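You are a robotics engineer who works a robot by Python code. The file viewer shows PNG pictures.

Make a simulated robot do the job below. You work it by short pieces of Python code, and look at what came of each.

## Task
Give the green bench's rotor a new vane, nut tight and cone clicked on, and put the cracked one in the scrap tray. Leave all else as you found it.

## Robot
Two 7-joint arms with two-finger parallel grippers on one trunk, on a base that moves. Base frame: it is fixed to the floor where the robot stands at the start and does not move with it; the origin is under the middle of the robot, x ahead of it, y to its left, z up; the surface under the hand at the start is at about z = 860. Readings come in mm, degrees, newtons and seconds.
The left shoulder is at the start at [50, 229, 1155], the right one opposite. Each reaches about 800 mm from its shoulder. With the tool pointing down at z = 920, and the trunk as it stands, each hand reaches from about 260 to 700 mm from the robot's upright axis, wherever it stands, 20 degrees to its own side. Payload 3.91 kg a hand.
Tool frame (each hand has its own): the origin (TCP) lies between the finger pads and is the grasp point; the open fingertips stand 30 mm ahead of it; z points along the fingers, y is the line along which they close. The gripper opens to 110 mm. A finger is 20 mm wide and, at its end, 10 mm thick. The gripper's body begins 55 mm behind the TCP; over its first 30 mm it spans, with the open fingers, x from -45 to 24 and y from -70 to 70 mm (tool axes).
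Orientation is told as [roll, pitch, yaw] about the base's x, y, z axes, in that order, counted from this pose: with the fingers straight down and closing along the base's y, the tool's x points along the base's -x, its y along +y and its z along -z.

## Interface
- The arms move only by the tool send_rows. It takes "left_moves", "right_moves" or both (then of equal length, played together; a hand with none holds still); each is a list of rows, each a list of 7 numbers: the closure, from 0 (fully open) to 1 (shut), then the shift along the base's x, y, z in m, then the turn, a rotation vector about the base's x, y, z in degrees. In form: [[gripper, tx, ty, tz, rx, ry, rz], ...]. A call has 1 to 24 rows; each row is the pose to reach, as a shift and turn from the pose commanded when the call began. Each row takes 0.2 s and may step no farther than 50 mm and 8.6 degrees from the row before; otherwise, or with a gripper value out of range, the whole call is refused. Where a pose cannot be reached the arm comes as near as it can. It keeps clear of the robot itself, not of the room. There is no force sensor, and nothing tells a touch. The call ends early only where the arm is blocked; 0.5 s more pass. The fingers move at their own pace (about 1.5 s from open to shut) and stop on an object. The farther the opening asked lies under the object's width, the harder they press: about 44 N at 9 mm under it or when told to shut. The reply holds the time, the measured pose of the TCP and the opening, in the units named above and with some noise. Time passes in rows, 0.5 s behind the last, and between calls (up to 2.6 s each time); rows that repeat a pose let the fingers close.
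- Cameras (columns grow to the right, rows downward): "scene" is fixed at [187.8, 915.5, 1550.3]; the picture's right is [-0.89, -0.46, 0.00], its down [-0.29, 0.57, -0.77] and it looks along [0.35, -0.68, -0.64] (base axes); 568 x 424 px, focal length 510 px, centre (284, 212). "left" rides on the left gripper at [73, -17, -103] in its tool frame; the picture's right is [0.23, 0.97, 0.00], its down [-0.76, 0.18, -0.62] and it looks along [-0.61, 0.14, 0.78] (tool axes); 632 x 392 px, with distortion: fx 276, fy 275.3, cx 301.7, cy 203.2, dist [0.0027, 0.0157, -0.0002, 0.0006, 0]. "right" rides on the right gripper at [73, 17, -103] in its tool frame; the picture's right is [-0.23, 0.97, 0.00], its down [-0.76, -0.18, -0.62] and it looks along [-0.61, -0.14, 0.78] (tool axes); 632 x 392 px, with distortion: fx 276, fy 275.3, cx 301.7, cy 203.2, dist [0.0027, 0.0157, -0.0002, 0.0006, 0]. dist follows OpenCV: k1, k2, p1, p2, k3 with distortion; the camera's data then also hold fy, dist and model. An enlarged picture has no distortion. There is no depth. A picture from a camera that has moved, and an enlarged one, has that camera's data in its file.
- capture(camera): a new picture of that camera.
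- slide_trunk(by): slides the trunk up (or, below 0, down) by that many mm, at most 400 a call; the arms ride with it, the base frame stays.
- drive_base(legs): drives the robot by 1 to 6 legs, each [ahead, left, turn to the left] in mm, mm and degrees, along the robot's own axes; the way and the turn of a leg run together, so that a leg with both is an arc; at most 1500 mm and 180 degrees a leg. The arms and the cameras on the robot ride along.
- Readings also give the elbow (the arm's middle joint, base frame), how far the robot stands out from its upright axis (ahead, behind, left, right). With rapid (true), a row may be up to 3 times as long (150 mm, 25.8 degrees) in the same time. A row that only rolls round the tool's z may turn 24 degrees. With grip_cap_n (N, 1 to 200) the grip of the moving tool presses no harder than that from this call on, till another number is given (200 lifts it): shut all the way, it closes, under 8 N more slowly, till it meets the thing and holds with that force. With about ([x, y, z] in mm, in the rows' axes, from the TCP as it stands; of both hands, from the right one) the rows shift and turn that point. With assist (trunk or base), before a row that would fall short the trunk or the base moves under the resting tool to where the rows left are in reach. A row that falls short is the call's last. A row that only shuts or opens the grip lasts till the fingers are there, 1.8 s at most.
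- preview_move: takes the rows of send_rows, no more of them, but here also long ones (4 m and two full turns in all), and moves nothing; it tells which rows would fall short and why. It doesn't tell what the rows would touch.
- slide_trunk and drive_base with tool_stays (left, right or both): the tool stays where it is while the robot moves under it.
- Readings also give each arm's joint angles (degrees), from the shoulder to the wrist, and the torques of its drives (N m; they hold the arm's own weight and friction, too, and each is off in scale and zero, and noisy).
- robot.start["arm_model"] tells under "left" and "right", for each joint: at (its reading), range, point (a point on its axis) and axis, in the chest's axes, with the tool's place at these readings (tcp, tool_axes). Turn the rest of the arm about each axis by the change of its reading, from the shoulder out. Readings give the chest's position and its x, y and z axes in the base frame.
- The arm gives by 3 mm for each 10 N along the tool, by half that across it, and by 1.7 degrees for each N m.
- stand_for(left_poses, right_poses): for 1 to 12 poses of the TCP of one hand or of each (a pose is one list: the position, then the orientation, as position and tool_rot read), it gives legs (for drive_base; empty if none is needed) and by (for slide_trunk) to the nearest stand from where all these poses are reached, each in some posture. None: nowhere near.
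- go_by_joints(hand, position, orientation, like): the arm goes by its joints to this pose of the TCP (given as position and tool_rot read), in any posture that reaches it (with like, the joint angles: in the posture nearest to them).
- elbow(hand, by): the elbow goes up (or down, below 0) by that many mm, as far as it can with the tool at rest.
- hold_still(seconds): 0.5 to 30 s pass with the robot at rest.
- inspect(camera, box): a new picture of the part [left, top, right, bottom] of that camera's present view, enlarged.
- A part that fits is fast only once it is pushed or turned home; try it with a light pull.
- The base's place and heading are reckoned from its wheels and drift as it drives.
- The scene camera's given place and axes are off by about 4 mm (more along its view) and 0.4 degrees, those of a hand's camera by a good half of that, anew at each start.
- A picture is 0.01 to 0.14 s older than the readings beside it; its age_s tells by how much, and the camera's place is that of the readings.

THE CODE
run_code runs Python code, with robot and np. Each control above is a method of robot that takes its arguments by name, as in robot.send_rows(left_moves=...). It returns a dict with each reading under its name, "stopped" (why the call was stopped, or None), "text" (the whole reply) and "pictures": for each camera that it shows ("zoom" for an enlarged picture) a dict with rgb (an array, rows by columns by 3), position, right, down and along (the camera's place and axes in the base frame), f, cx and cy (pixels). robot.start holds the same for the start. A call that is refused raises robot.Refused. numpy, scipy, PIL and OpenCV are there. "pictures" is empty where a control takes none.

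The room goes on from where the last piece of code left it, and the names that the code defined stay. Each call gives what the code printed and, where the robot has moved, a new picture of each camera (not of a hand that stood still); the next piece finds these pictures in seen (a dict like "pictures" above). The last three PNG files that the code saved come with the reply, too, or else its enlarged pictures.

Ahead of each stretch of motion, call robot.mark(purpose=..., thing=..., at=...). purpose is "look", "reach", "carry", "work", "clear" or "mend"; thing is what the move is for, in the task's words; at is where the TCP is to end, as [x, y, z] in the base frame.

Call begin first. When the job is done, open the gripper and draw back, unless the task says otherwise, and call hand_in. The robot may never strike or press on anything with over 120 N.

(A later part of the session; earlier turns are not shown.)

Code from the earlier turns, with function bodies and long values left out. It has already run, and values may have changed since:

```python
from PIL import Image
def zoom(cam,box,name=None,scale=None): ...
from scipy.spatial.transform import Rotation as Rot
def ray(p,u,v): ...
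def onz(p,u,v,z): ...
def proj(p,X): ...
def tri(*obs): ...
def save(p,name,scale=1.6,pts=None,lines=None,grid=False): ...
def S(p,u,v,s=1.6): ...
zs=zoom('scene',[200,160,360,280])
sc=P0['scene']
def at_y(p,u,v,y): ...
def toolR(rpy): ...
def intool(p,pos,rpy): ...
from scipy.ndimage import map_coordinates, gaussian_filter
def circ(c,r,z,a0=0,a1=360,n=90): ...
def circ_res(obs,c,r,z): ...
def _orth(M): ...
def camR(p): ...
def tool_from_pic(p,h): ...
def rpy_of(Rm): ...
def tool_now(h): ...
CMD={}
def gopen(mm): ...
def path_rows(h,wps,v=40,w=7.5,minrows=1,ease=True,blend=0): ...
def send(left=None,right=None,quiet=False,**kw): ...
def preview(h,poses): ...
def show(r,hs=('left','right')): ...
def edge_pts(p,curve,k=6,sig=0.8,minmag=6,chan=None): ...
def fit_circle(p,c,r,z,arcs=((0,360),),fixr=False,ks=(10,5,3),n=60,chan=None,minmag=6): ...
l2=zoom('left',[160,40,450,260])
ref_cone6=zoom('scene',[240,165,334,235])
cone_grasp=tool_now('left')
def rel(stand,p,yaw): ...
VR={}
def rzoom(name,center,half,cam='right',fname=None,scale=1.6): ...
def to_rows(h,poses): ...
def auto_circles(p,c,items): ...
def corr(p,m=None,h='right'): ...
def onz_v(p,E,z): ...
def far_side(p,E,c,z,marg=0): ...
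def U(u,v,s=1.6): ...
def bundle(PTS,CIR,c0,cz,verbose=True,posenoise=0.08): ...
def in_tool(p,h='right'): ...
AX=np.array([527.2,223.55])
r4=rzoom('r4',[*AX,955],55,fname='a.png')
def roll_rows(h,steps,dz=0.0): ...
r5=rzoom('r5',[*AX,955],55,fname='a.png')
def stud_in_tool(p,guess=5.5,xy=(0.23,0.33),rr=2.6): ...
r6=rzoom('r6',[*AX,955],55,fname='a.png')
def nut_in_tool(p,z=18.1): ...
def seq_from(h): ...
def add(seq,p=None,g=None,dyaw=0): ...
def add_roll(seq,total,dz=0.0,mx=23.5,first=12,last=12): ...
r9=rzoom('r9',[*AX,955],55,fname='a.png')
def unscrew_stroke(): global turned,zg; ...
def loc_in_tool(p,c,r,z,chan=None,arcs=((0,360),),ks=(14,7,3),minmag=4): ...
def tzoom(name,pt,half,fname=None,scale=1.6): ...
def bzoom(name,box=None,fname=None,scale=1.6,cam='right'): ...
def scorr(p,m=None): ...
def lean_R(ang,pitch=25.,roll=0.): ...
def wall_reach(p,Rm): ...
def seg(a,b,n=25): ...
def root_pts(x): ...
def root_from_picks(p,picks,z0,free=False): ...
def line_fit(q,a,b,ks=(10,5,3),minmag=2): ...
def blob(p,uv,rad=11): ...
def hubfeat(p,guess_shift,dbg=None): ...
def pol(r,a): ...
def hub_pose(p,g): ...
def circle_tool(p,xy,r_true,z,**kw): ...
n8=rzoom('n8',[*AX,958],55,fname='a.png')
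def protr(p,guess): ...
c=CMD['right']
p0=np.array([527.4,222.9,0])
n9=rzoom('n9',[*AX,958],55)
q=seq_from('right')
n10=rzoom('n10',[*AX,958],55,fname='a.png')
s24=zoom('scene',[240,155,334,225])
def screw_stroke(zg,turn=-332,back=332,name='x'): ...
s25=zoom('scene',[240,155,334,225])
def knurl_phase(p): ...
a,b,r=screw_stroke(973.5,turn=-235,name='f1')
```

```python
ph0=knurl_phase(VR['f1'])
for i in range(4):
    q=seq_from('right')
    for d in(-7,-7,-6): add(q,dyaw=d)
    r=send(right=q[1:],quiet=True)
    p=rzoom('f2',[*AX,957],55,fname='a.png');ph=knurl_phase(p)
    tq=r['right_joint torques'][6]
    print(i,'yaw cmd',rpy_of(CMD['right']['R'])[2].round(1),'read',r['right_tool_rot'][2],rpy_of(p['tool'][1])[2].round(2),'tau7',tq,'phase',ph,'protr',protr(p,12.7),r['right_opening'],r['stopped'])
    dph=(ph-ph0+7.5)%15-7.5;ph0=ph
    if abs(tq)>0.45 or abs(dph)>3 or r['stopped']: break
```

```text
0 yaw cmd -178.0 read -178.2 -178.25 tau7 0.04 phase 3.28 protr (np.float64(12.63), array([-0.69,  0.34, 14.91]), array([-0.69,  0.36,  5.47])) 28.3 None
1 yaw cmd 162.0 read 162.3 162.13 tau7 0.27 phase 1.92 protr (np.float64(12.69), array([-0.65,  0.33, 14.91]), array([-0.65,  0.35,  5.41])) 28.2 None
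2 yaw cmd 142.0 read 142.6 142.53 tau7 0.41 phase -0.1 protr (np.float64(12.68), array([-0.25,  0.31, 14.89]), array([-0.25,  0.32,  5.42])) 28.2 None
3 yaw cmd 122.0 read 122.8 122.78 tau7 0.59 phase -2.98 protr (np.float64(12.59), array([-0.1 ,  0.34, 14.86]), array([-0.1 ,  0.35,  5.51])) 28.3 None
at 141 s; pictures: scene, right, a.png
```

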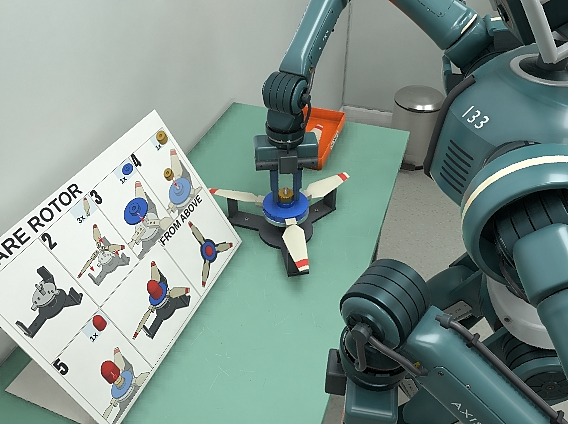

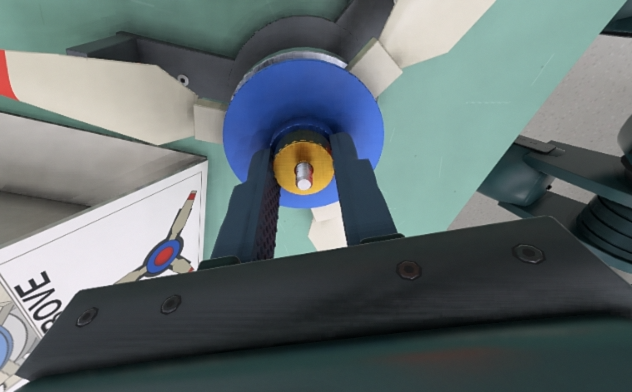

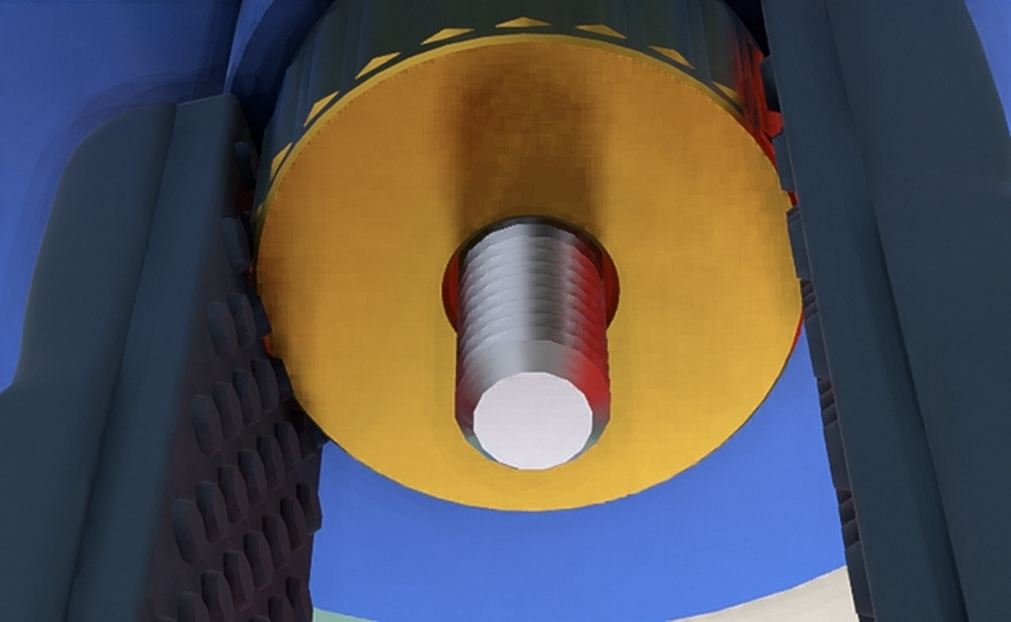

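```python
print(r['right_joint angles'])
q=seq_from('right')
for d in(-6,-6,-5): add(q,dyaw=d)
r=send(right=q[1:])
p=rzoom('f3',[*AX,957],55,fname='a.png');print('phase',knurl_phase(p),protr(p,12.7))
s26=zoom('scene',[240,155,334,225]);save(s26,'b.png',1.8)
```

```text
[126.5, 11.2, -130.5, 106.1, -57.2, 54.5, 144.4]
right: read [528.8 224.7 974.6] [  0.   -0.1 105.7] open 28.9 cmd [527.3  223.2  972.38] [  0.   0. 105.]
   cam-tcp [527.75 223.95 973.07] [ -0.01  -0.21 105.53] err [0.45 0.75 0.68]
   q [128.6, 9.4, -133.0, 106.2, -54.0, 52.1, 159.7] tau [9.98, 1.49, 4.79, -3.83, 0.34, -0.08, 0.33]
   t 142.2 stopped None chest [129.6, 150.9, 1156.7] ["right joints allow a turn about the tool's z of: [30.0, -340.0]"]
phase -0.32 (np.float64(12.77), array([ 0.24,  0.33, 14.94]), array([0.24, 0.33, 5.33]))
at 142 s; pictures: scene, right, a.png, b.png
```

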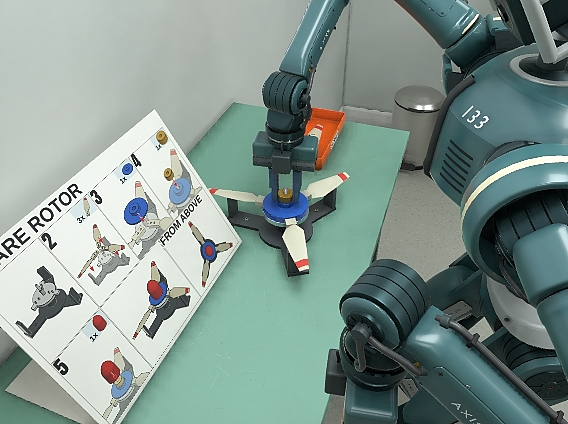

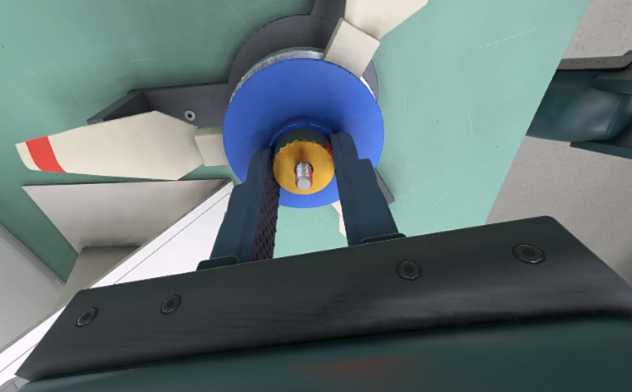

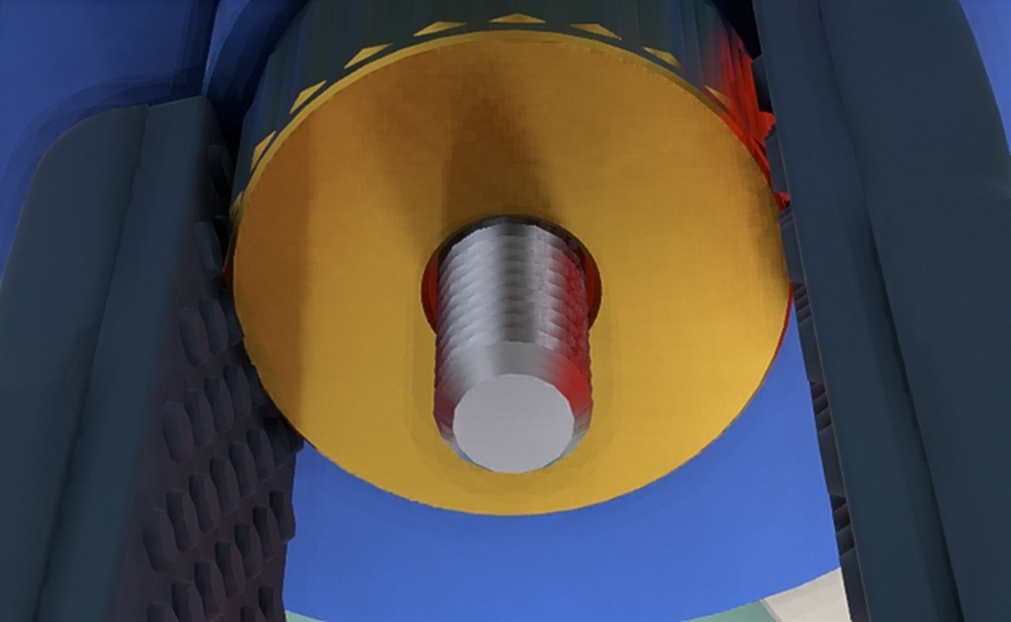

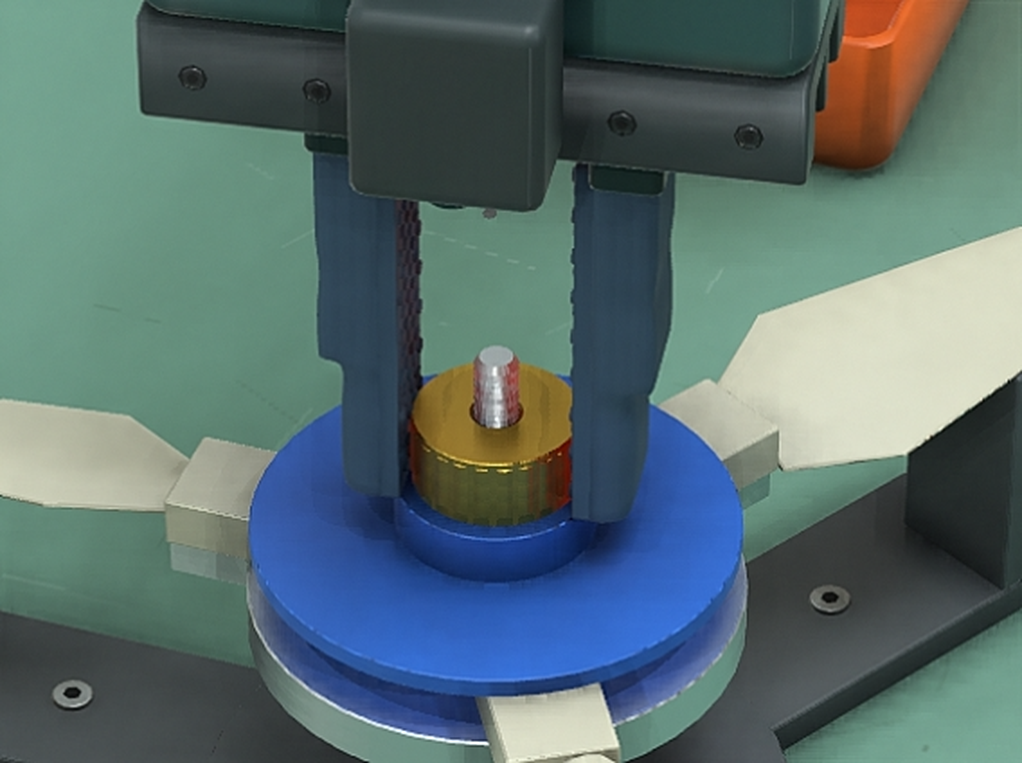

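```python
for yaw in (0,16,-25):
    for via in ([380,430,1040],[400,420,990]):
        print(yaw,via,preview('left',path_rows('left',[(via,[0,0,yaw/2+8],None),([527,223,1035],[0,0,yaw],None),([527,223,962],None,None)])))
print(robot.stand_for(left_poses=[[527,223,1035,0,0,0],[527,223,962,0,0,0]]))
print(r['left_joint angles'],r['left_position'],r['left_opening'])
```

```text
0 [380, 430, 1040] left hand would fall short: row 10, 11, 12, 13, 14, 15, 16 (row 10: joint 1, 2 at its end (1 is at the shoulder); short by 16.0 mm and 0.0 degrees; the last pose is in reach with the trunk moved by -350.0 mm; with assist the robot looks for a place from which the rows are in reach)
0 [400, 420, 990] left hand would fall short: row 10, 11, 12, 13, 14, 15, 16 (row 10: joint 1, 2 at its end (1 is at the shoulder); short by 20.0 mm and 1.0 degrees; the last pose is in reach with the trunk moved by -350.0 mm; with assist the robot looks for a place from which the rows are in reach)
16 [380, 430, 1040] left hand would fall short: row 10, 11, 12, 13, 14, 15, 16 (row 10: joint 1, 2 at its end (1 is at the shoulder); short by 16.0 mm and 0.0 degrees; the last pose is in reach with the trunk moved by -350.0 mm; with assist the robot looks for a place from which the rows are in reach)
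16 [400, 420, 990] left hand would fall short: row 10, 11, 12, 13, 14, 15, 16 (row 10: joint 1, 2 at its end (1 is at the shoulder); short by 20.0 mm and 0.0 degrees; the last pose is in reach with the trunk moved by -350.0 mm; with assist the robot looks for a place from which the rows are in reach)
-25 [380, 430, 1040] left hand would fall short: row 10, 11, 12, 13, 14, 15, 16 (row 10: joint 1, 2 at its end (1 is at the shoulder); short by 16.0 mm and 1.0 degrees; the last pose is in reach with the trunk moved by -350.0 mm; with assist the robot looks for a place from which the rows are in reach)
-25 [400, 420, 990] left hand would fall short: row 10, 11, 12, 13, 14, 15, 16 (row 10: joint 1, 2 at its end (1 is at the shoulder); short by 20.0 mm and 2.0 degrees; the last pose is in reach with the trunk moved by -350.0 mm; with assist the robot looks for a place from which the rows are in reach)
{'stopped': None, 'text': 'legs: [[-75.0, -75.0, 0.0]]\nby: 0.0', 'legs': [[-75.0, -75.0, 0.0]], 'by': 0.0, 'pictures': {}}
[-44.6, 68.0, 67.4, 135.5, 93.6, -115.5, 27.5] [236.3, 614.7, 1020.2] 48.7
at 142 s; pictures: scene
```

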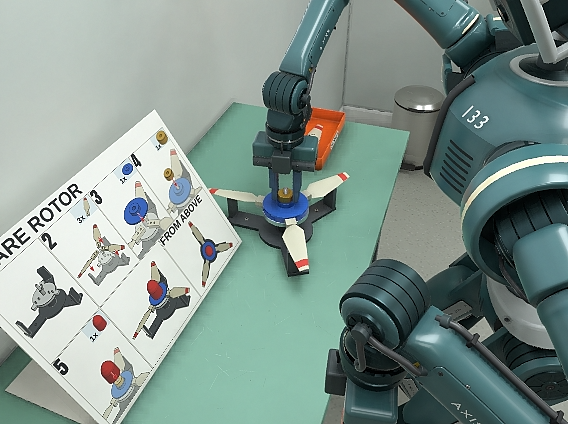

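```python
cur=np.array(r['robot x, y, heading'])
def as_if(stand,p,yaw):
    q,o=rel(stand,p,yaw);Rz=Rot.from_euler('z',cur[2],degrees=True)
    return Rz.apply(q)+[cur[0],cur[1],0],[0,0,o[2]+cur[2]]
for stand in [(0,0,0),(30,-20,0),(40,20,-8),(60,40,-12)]:
    w=[as_if(stand,p,0)+(None,) for p in([490,255,1045],[528,224,1030],[528,224,955])]
    print(stand,rel(stand,[528,224,955],0)[0],preview('left',path_rows('left',w)))
```

```text
(0, 0, 0) [528. 224. 955.] every row is in reach
(30, -20, 0) [498. 244. 955.] every row is in reach
(40, 20, -8) [454.86 269.93 955.  ] every row is in reach
(60, 40, -12) [419.52 277.28 955.  ] every row is in reach
at 142 s; pictures: scene
```

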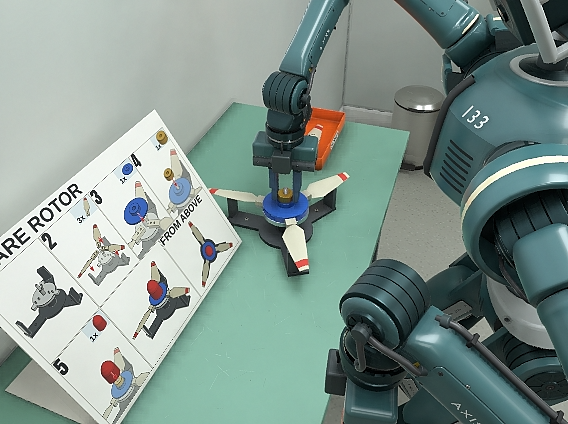

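```python
robot.mark(purpose='clear',thing='nut',at=[527,223,1075])
q=seq_from('right');add(q,g=gopen(42))
r=send(right=q[1:],quiet=True)
p=rzoom('f4',[*AX,957],55);print('released',protr(p,12.7))
ps=path_rows('right',[([527.3,223.2,1010],None,gopen(60)),([527.3,223.2,1075],None,gopen(100))],v=35)
ps[-1]=(ps[-1][0],ps[-1][1],0.0)
r=send(right=ps)
f5=rzoom('f5',[*AX,930],200,fname='a.png')
s27=zoom('scene',[240,165,334,235]);save(s27,'b.png',1.8)
robot.mark(purpose='carry',thing='cone',at=[531,227,970])
r=robot.drive_base(legs=[[-148,-143,-16.4]])
print(r['text'])
for h in('left','right'):
    t,Rm=tool_now(h);print(h,t,rpy_of(Rm))
```

```text
released (np.float64(12.79), array([-0.61, -0.11, 14.93]), array([-0.61, -0.11,  5.31]))
right: read [ 527.8  222.8 1076.3] [ -0.2  -0.3 104.9] open 109.9 cmd [ 527.3  223.2 1075. ] [  0.   0. 105.]
   cam-tcp [ 526.9   222.13 1076.04] [ -0.07  -0.33 104.84] err [-0.4  -1.07  1.04]
   q [137.8, 14.2, -125.9, 102.9, -45.3, 66.0, 155.1] tau [8.8, 1.2, 6.24, -5.21, 0.11, 0.06, -0.03]
   t 144.2 stopped None chest [129.5, 150.9, 1156.7] ["right joints allow a turn about the tool's z of: [40.0, -340.0]"]
time_s: 146.3
left_position: [241.1, 405.2, 1021.3]
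left_tool_rot: [0.0, 0.3, -0.1]
left_opening: 48.7
left_joint angles: [-44.6, 68.0, 67.4, 135.5, 93.6, -115.5, 27.5]
left_joint torques: [2.26, 6.49, 4.19, 0.94, 0.0, -0.14, 0.0]
left_elbow: [-7.6, 512.9, 1082.8]
right_position: [407.9, -53.7, 1077.1]
right_tool_rot: [-0.1, -0.1, 88.6]
right_opening: 109.9
right_joint angles: [137.7, 14.0, -125.9, 102.8, -45.3, 66.2, 155.0]
right_joint torques: [8.3, 1.45, 6.22, -4.85, 0.1, -0.02, 0.1]
right_elbow: [271.1, -299.0, 1374.5]
trunk travel left (down, up): [-377.0, 126.0]
robot x, y, heading: [9.7, -9.8, 0.1]
stands out: [472.0, 295.0, 587.0, 353.0]
chest position: [5.4, -9.2, 1158.5]
chest axes: [[1.0, -0.0002, 0.0001], [0.0002, 1.0, 0.0002], [-0.0001, -0.0002, 1.0]]
left [ 240.55  406.69 1020.05] [ 0.03  0.21 -0.06]
right [ 408.44  -52.39 1075.75] [-0.06 -0.1  88.48]
at 146 s; pictures: scene, right, left, a.png, b.png
```

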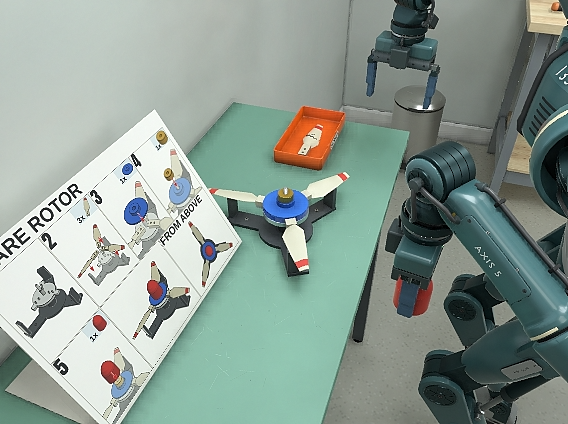

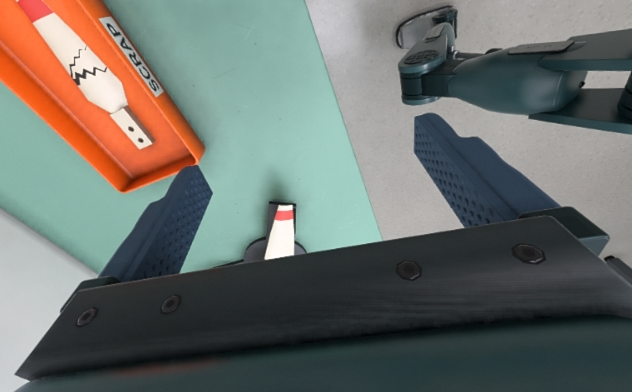

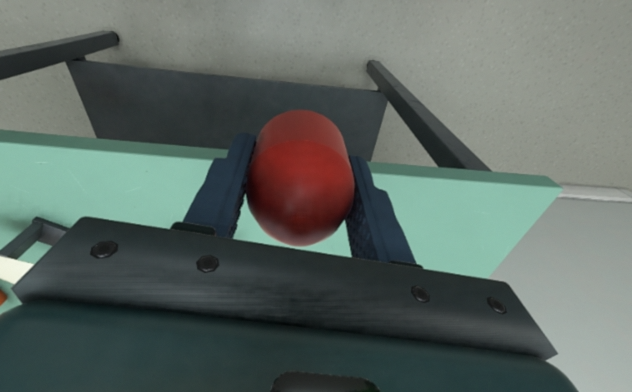

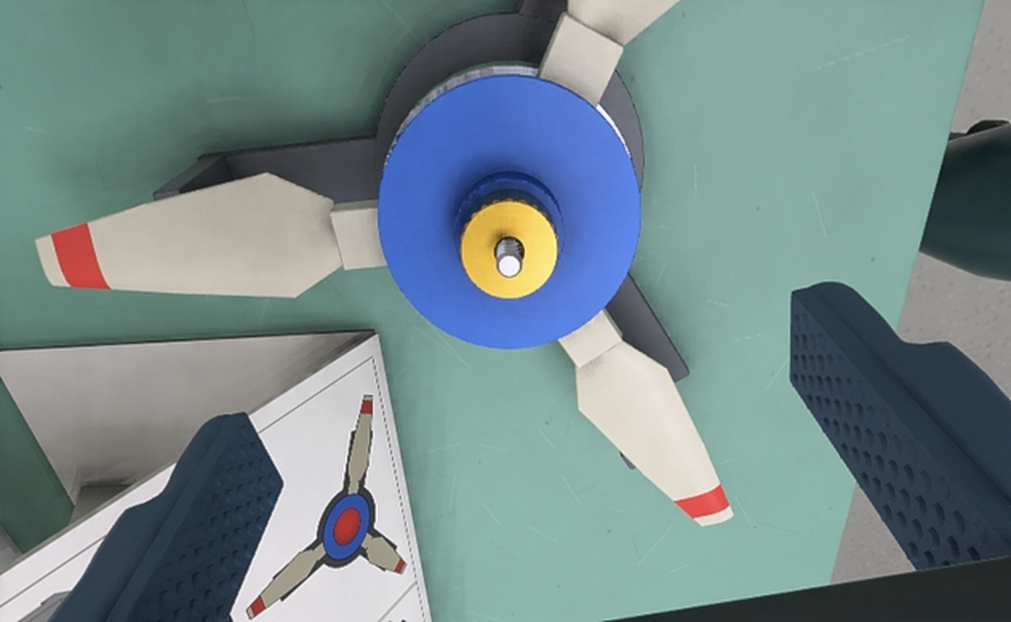

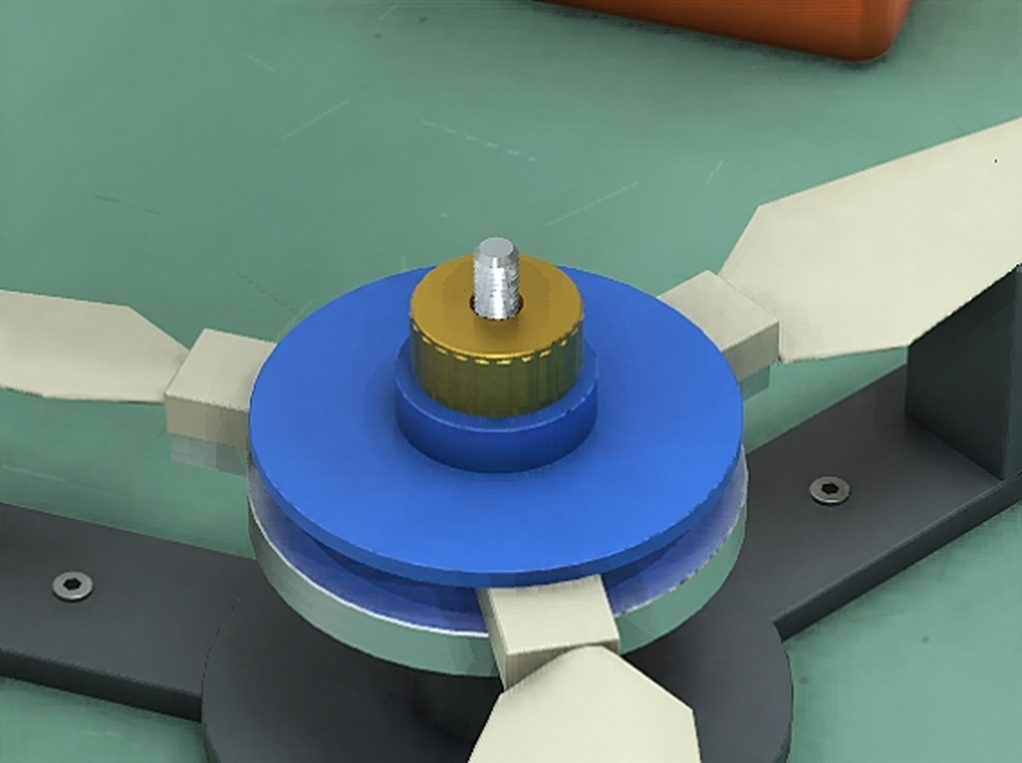

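```python
for h in('left','right'):
    t,Rm=tool_now(h);CMD[h]['p']=t.copy();CMD[h]['R']=Rm.copy()
CMD['left']['p']=np.array([241.0,406.5,1020.0]);CMD['left']['R']=toolR([0,0.1,-0.05])
ps=path_rows('left',[([495,255,1042],[0,0,0],None),([530,226,1034],None,None),([530,226,1020],None,None)],v=40)
print(preview('left',ps))
r=send(left=ps)
l2['tool']=cone_grasp
LB=[160,40,450,260]
l4=bzoom('l4',LB,fname='a.png',cam='left')
def ldisc(p,z,ks=(20,8,3)):
    q=in_tool(p,'left');x,E,e=fit_circle(q,(-1.5,-1),44.6,z,chan=[-1,0,1],arcs=[(-95,-50),(50,95),(-50,50)],ks=ks,n=30);o=q['position'];k=44.6/x[2]
    return o+k*(np.r_[x[:2],z]-o),x,round(e,3)
def lcone(p):
    q=in_tool(p,'left');x,E,e=fit_circle(q,(-1.5,-1),25.4,39,chan=[1,-1,0],arcs=[(-45,45)],ks=(12,6,3),n=40,minmag=2);return x,round(e,3)
print('seated ref',ldisc(l2,39.5));print('now',ldisc(l4,89.5))
print('cone',lcone(l2),lcone(l4))
s28=zoom('scene',[240,150,334,220]);save(s28,'b.png',1.8)
```

```text
every row is in reach
left: read [ 529.   224.5 1022.8] [ 0.   0.3 -0.1] open 48.7 cmd [ 530.  226. 1020.] [0. 0. 0.]
   cam-tcp [ 529.45  225.15 1022.51] [ 0.07  0.16 -0.13] err [-0.55 -0.85  2.51]
   q [-60.9, 143.1, 55.2, 84.9, 115.0, -77.3, 37.9] tau [14.03, 1.3, 5.14, -1.26, -0.04, -0.08, 0.02]
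   t 148.9 stopped None chest [5.6, -8.1, 1154.5] ["left joints allow a turn about the tool's z of: [210.0, -130.0]"]
seated ref (array([-1.19, -0.74, 39.57]), array([-1.15, -0.75, 44.58, 39.5 ]), 0.098)
now (array([-2.32,  1.25, 92.29]), array([-1.24,  0.99, 43.96, 89.5 ]), 0.069)
cone (array([-1.88, -0.63, 25.48, 39.  ]), 0.007) (array([-1.94, -0.63, 25.64, 39.  ]), 0.006)
at 149 s; pictures: scene, left, a.png, b.png
```

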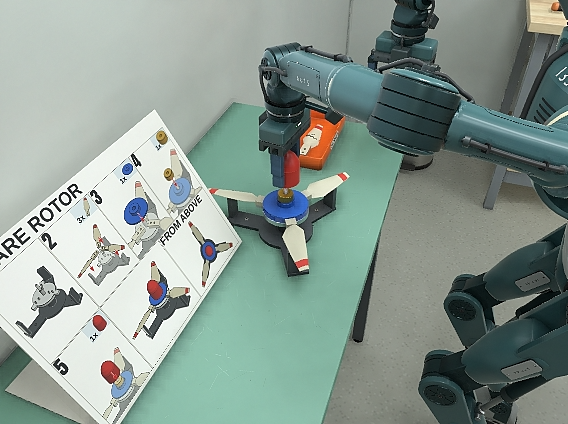

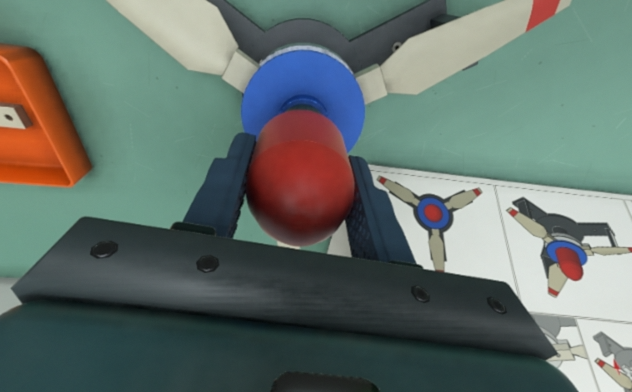

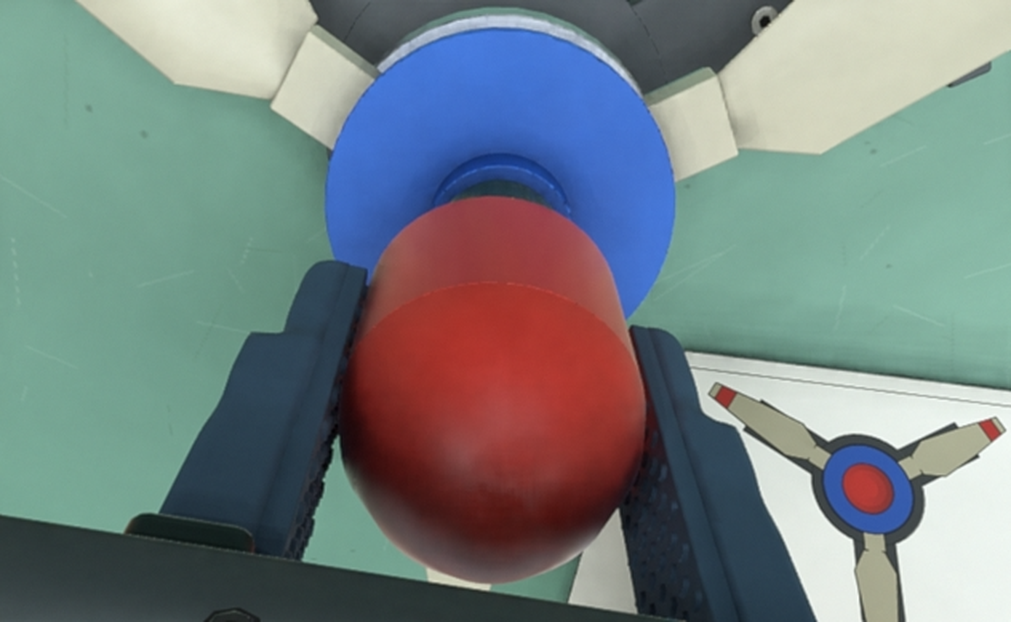

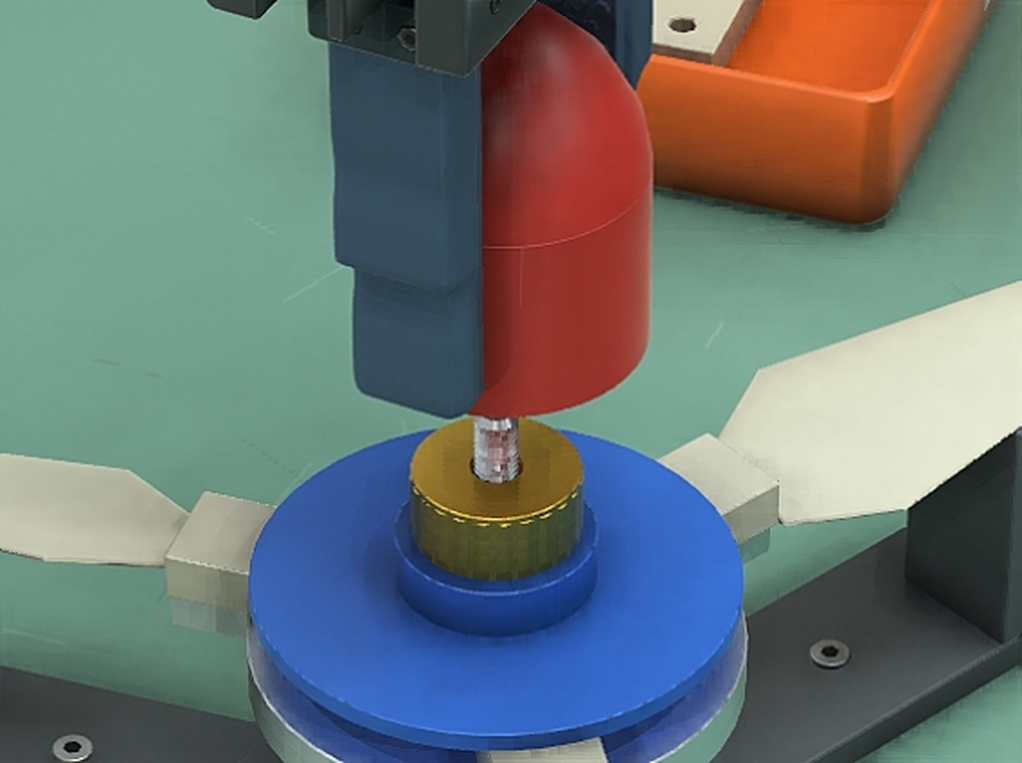

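```python
c=CMD['left'];p0=np.array([530.9,227.7,0])
r=send(left=[(p0+[0,0,z],c['R'],c['g']) for z in(1013,1002,992,986,983)])
l5=bzoom('l5',LB,fname='a.png',cam='left')
print('seated ref',ldisc(l2,39.5));print('now',ldisc(l5,53.5))
s29=zoom('scene',[240,165,334,235]);save(s29,'b.png',1.8)
```

```text
left: read [529.9 227.  984.1] [ 0.   0.3 -0.1] open 48.7 cmd [530.9 227.7 983. ] [0. 0. 0.]
   cam-tcp [530.36 225.74 983.28] [-0.03  0.25 -0.01] err [-0.54 -1.96  0.28]
   q [-64.3, 143.2, 53.5, 85.4, 113.1, -72.8, 38.3] tau [13.76, 1.84, 5.05, -1.62, 0.01, -0.08, -0.05]
   t 150.4 stopped None chest [5.5, -8.1, 1154.5] ["left joints allow a turn about the tool's z of: [210.0, -130.0]"]
seated ref (array([-1.19, -0.74, 39.57]), array([-1.15, -0.75, 44.58, 39.5 ]), 0.098)
now (array([-0.83, -0.08, 54.04]), array([-0.58, -0.14, 44.45, 53.5 ]), 0.078)
at 150 s; pictures: scene, left, a.png, b.png
```

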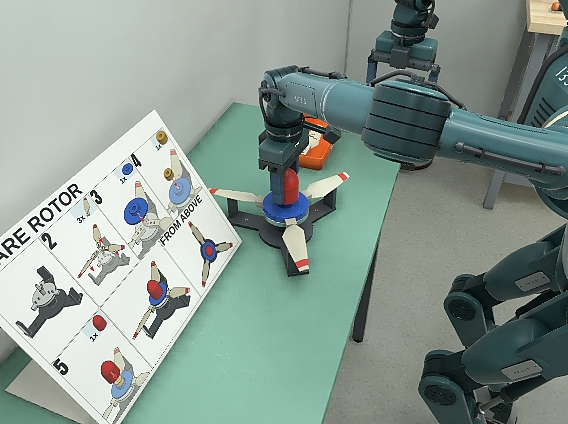

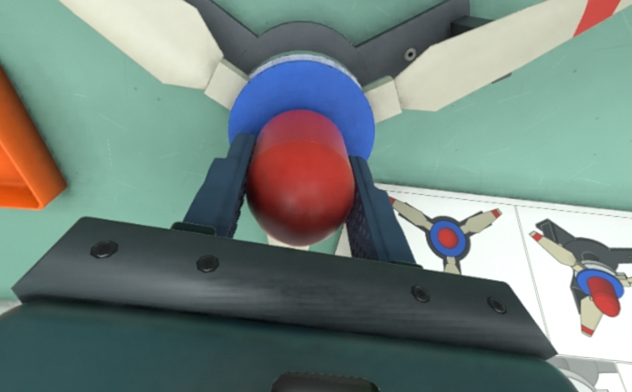

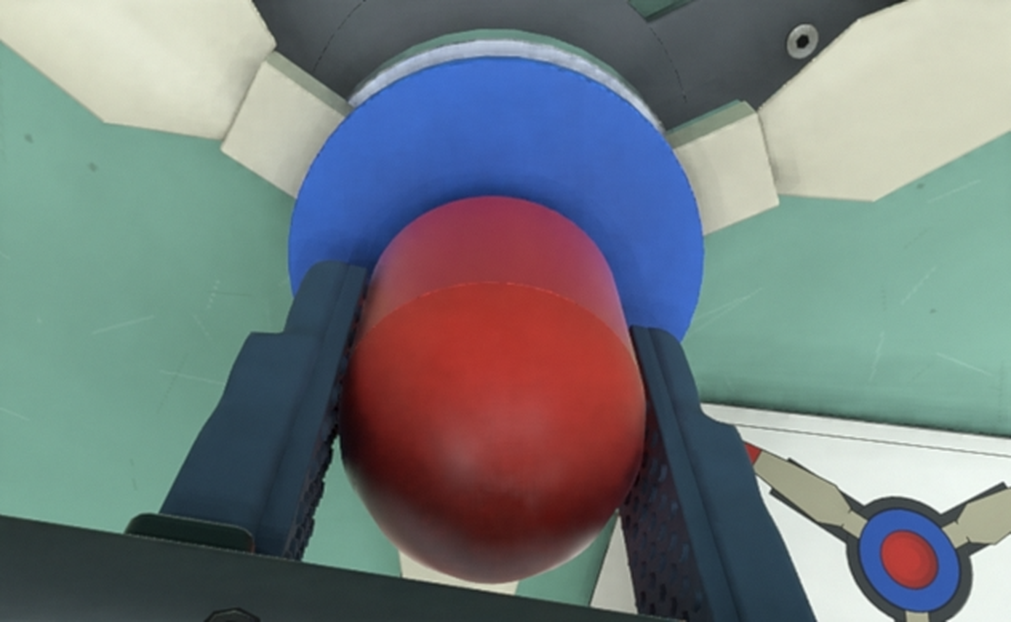

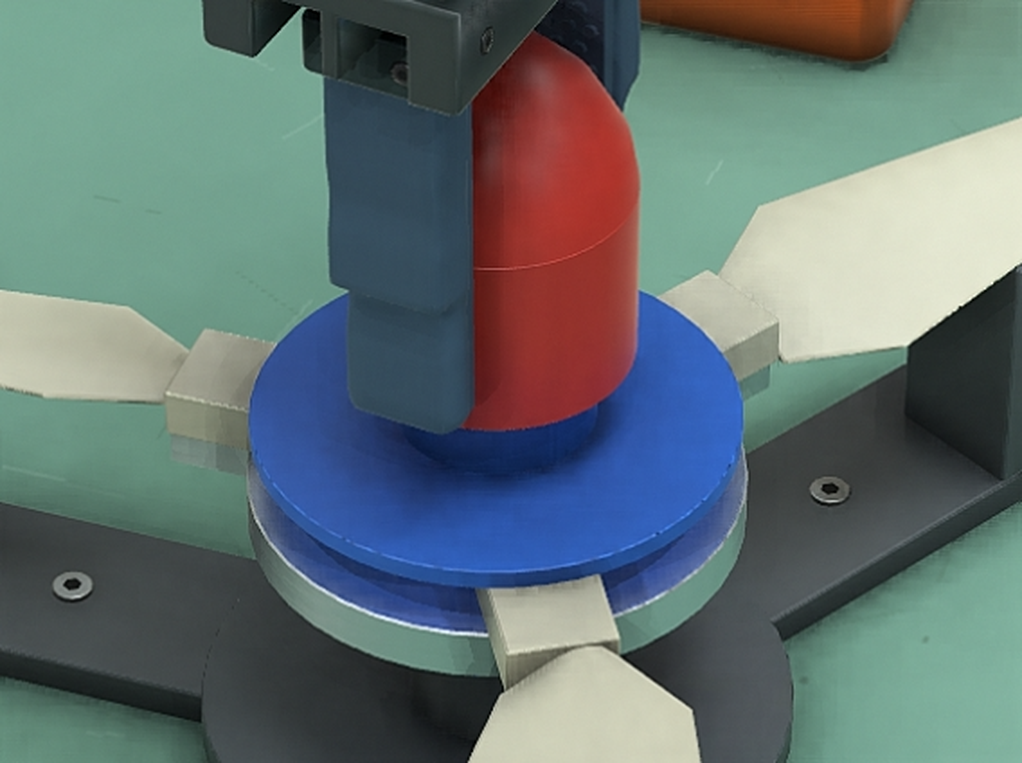

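```python
robot.mark(purpose='work',thing='cone',at=[530.6,228.3,968.5])
c=CMD['left'];p0=np.array([530.6,228.3,0])
r=send(left=[(p0+[0,0,z],c['R'],c['g']) for z in(980.5,977,973.5,970,967,964.5,962.5)])
l6=bzoom('l6',LB,fname='a.png',cam='left')
print('seated ref',ldisc(l2,39.5));print('now',ldisc(l6,40),lcone(l6))
s30=zoom('scene',[240,165,334,235])
a=np.hstack([ref_cone6['rgb'][:,130:440],s30['rgb'][:,130:440]]);Image.fromarray(a).resize((a.shape[1]*2,a.shape[0]*2),Image.LANCZOS).save('b.png')
```

```text
left: read [530.1 227.3 970.7] [ 0.   0.2 -0.2] open 48.7 cmd [530.6 228.3 962.5] [0. 0. 0.]
   cam-tcp [529.   227.64 971.4 ] [ 0.01  0.08 -0.13] err [-1.6  -0.66  8.9 ]
   q [-65.7, 143.3, 52.9, 85.4, 112.4, -71.1, 38.4] tau [8.36, 1.04, 1.67, 0.22, -0.12, 0.24, -0.05]
   t 152.0 stopped None chest [5.4, -9.5, 1155.3] ["left joints allow a turn about the tool's z of: [210.0, -130.0]"]
seated ref (array([-1.19, -0.74, 39.57]), array([-1.15, -0.75, 44.58, 39.5 ]), 0.098)
now (array([-1.1 , -0.42, 39.65]), array([-1.29, -0.38, 44.71, 40.  ]), 0.094) (array([-1.84, -0.62, 25.49, 39.  ]), 0.009)
at 152 s; pictures: scene, left, a.png, b.png
```

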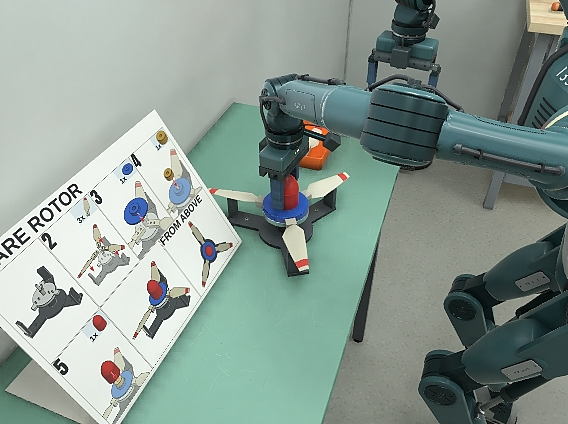

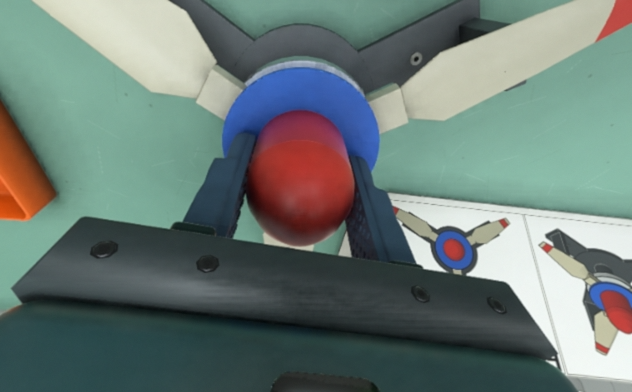

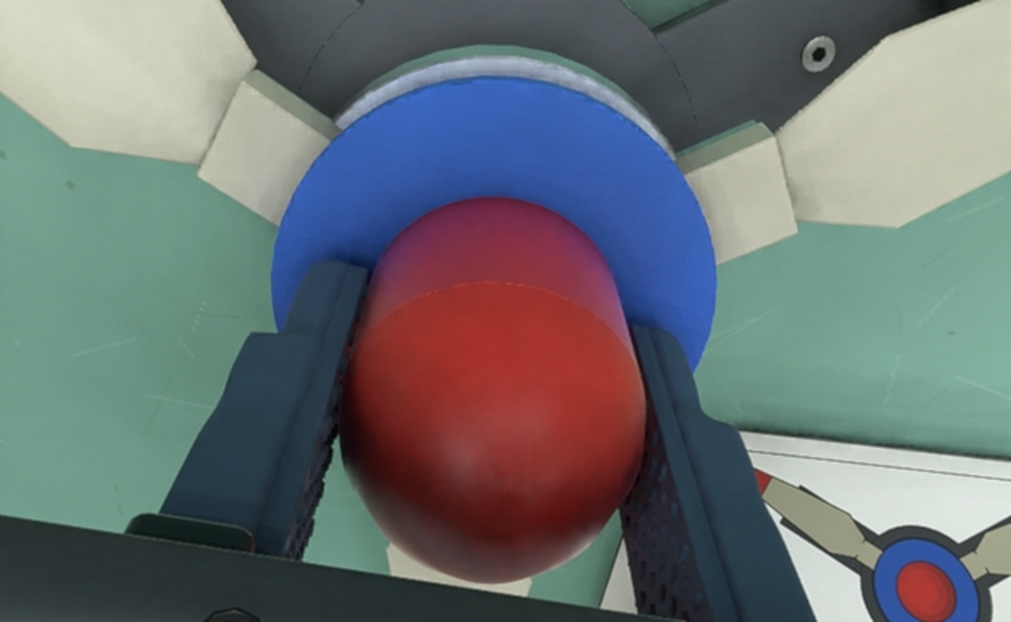

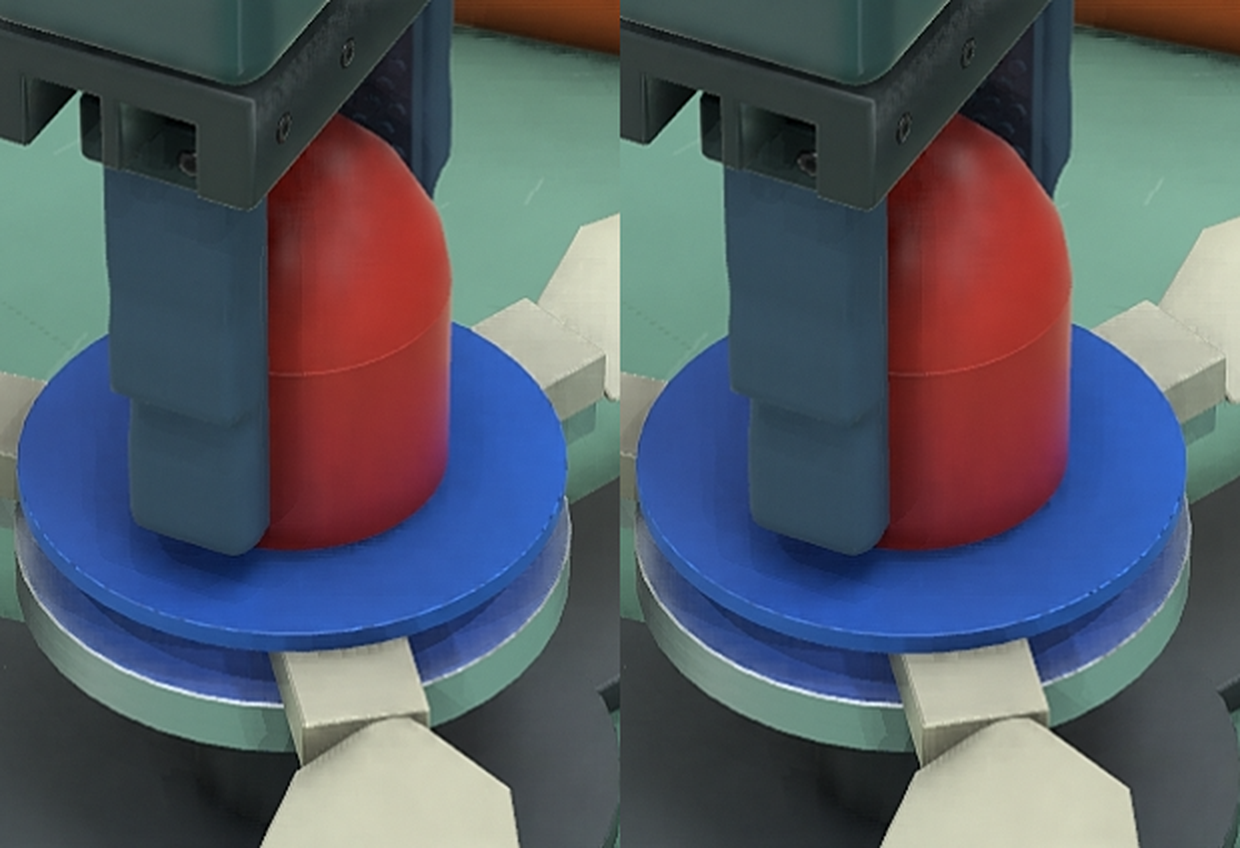

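```python
c=CMD['left']
r=send(left=[(p0+[0,0,z],c['R'],c['g']) for z in(966,969.5,971,972)])
l7=bzoom('l7',LB,cam='left')
print('now',ldisc(l7,40),lcone(l7))
s31=zoom('scene',[240,165,334,235])
a=np.hstack([s30['rgb'][:,130:440],s31['rgb'][:,130:440]]);Image.fromarray(a).resize((a.shape[1]*2,a.shape[0]*2),Image.LANCZOS).save('b.png')
```

```text
left: read [530.2 227.3 970.7] [ 0.   0.3 -0.2] open 48.7 cmd [530.6 228.3 972. ] [0. 0. 0.]
   cam-tcp [529.02 227.66 971.38] [ 0.03  0.18 -0.15] err [-1.58 -0.64 -0.62]
   q [-65.5, 143.3, 52.8, 85.6, 112.5, -71.1, 38.5] tau [16.56, 0.61, 5.69, -2.31, -0.44, -0.06, 0.05]
   t 153.0 stopped None chest [7.0, -9.3, 1156.0] ["left joints allow a turn about the tool's z of: [210.0, -130.0]"]
now (array([-1.1 , -0.43, 39.64]), array([-1.28, -0.39, 44.71, 40.  ]), 0.093) (array([-1.8 , -0.63, 25.45, 39.  ]), 0.009)
at 153 s; pictures: scene, b.png
```

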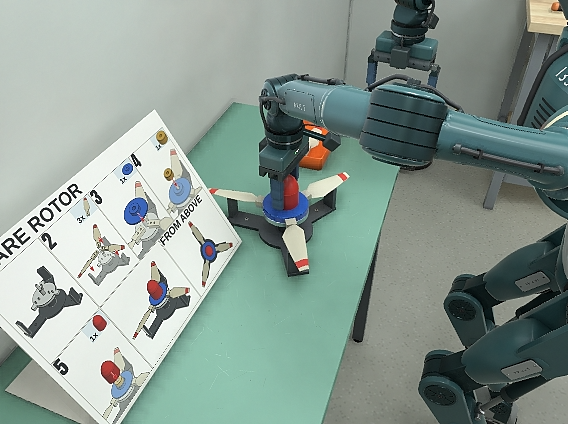

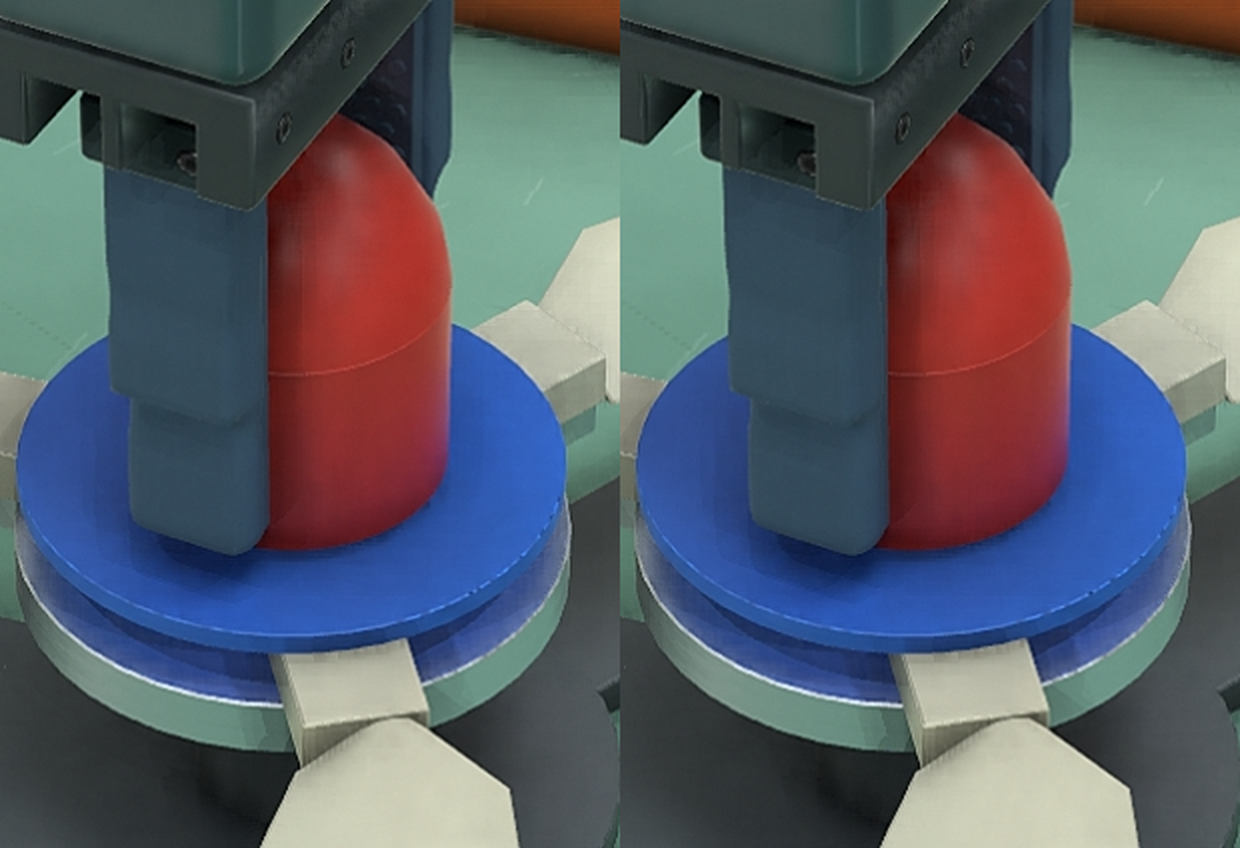

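```python
robot.mark(purpose='clear',thing='cone',at=[335,365,1100])
q=seq_from('left');add(q,p=p0+[0,0,969]);add(q,g=gopen(66))
r=send(left=q[1:],quiet=True)
ps=path_rows('left',[(p0+[0,0,1040],None,gopen(95)),([500,250,1075],None,0.0),([335,365,1100],None,0.0)],v=40)
print(preview('left',ps))
r=send(left=ps);show(r,('right',))
fin=zoom('scene',[200,160,360,280])
a=np.hstack([zs['rgb'],fin['rgb']]);Image.fromarray(a).resize((int(a.shape[1]*1.4),int(a.shape[0]*1.4)),Image.LANCZOS).save('a.png')
save(zoom('scene',[190,90,370,224]),'b.png',1.8)
now=robot.capture(camera='scene')['pictures']['scene']
Image.fromarray(np.hstack([sc['rgb'],now['rgb']])).save('c.png')
```

```text
every row is in reach
left: read [ 332.9  365.4 1099.5] [ 0.  -0.2 -0.2] open 110.1 cmd [ 335.  365. 1100.] [0. 0. 0.]
   cam-tcp [ 333.65  365.06 1100.44] [-0.03 -0.11 -0.15] err [-1.35  0.06  0.44]
   q [-26.7, 97.9, 49.6, 120.0, 108.0, -105.6, 37.3] tau [5.31, 8.37, 4.76, -1.1, 0.13, -0.16, -0.01]
   t 156.3 stopped None chest [5.9, -9.2, 1157.1] ["left joints allow a turn about the tool's z of: [210.0, -130.0]"]
right: read [ 408.5  -52.6 1077.4] [-0.1 -0.1 88.5] open 109.9 cmd [ 408.44  -52.39 1075.75] [-0.06 -0.1  88.48]
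   cam-tcp [ 407.22  -52.61 1076.19] [ 0.01 -0.15 88.48] err [-1.22 -0.21  0.44]
   q [137.7, 14.0, -125.9, 102.8, -45.3, 66.2, 155.0] tau [9.13, 1.55, 5.88, -5.15, -0.01, 0.0, 0.03]
   t 156.3 stopped None chest [5.9, -9.2, 1157.1] ["left joints allow a turn about the tool's z of: [210.0, -130.0]"]
at 156 s; pictures: scene, left, a.png, b.png, c.png
```

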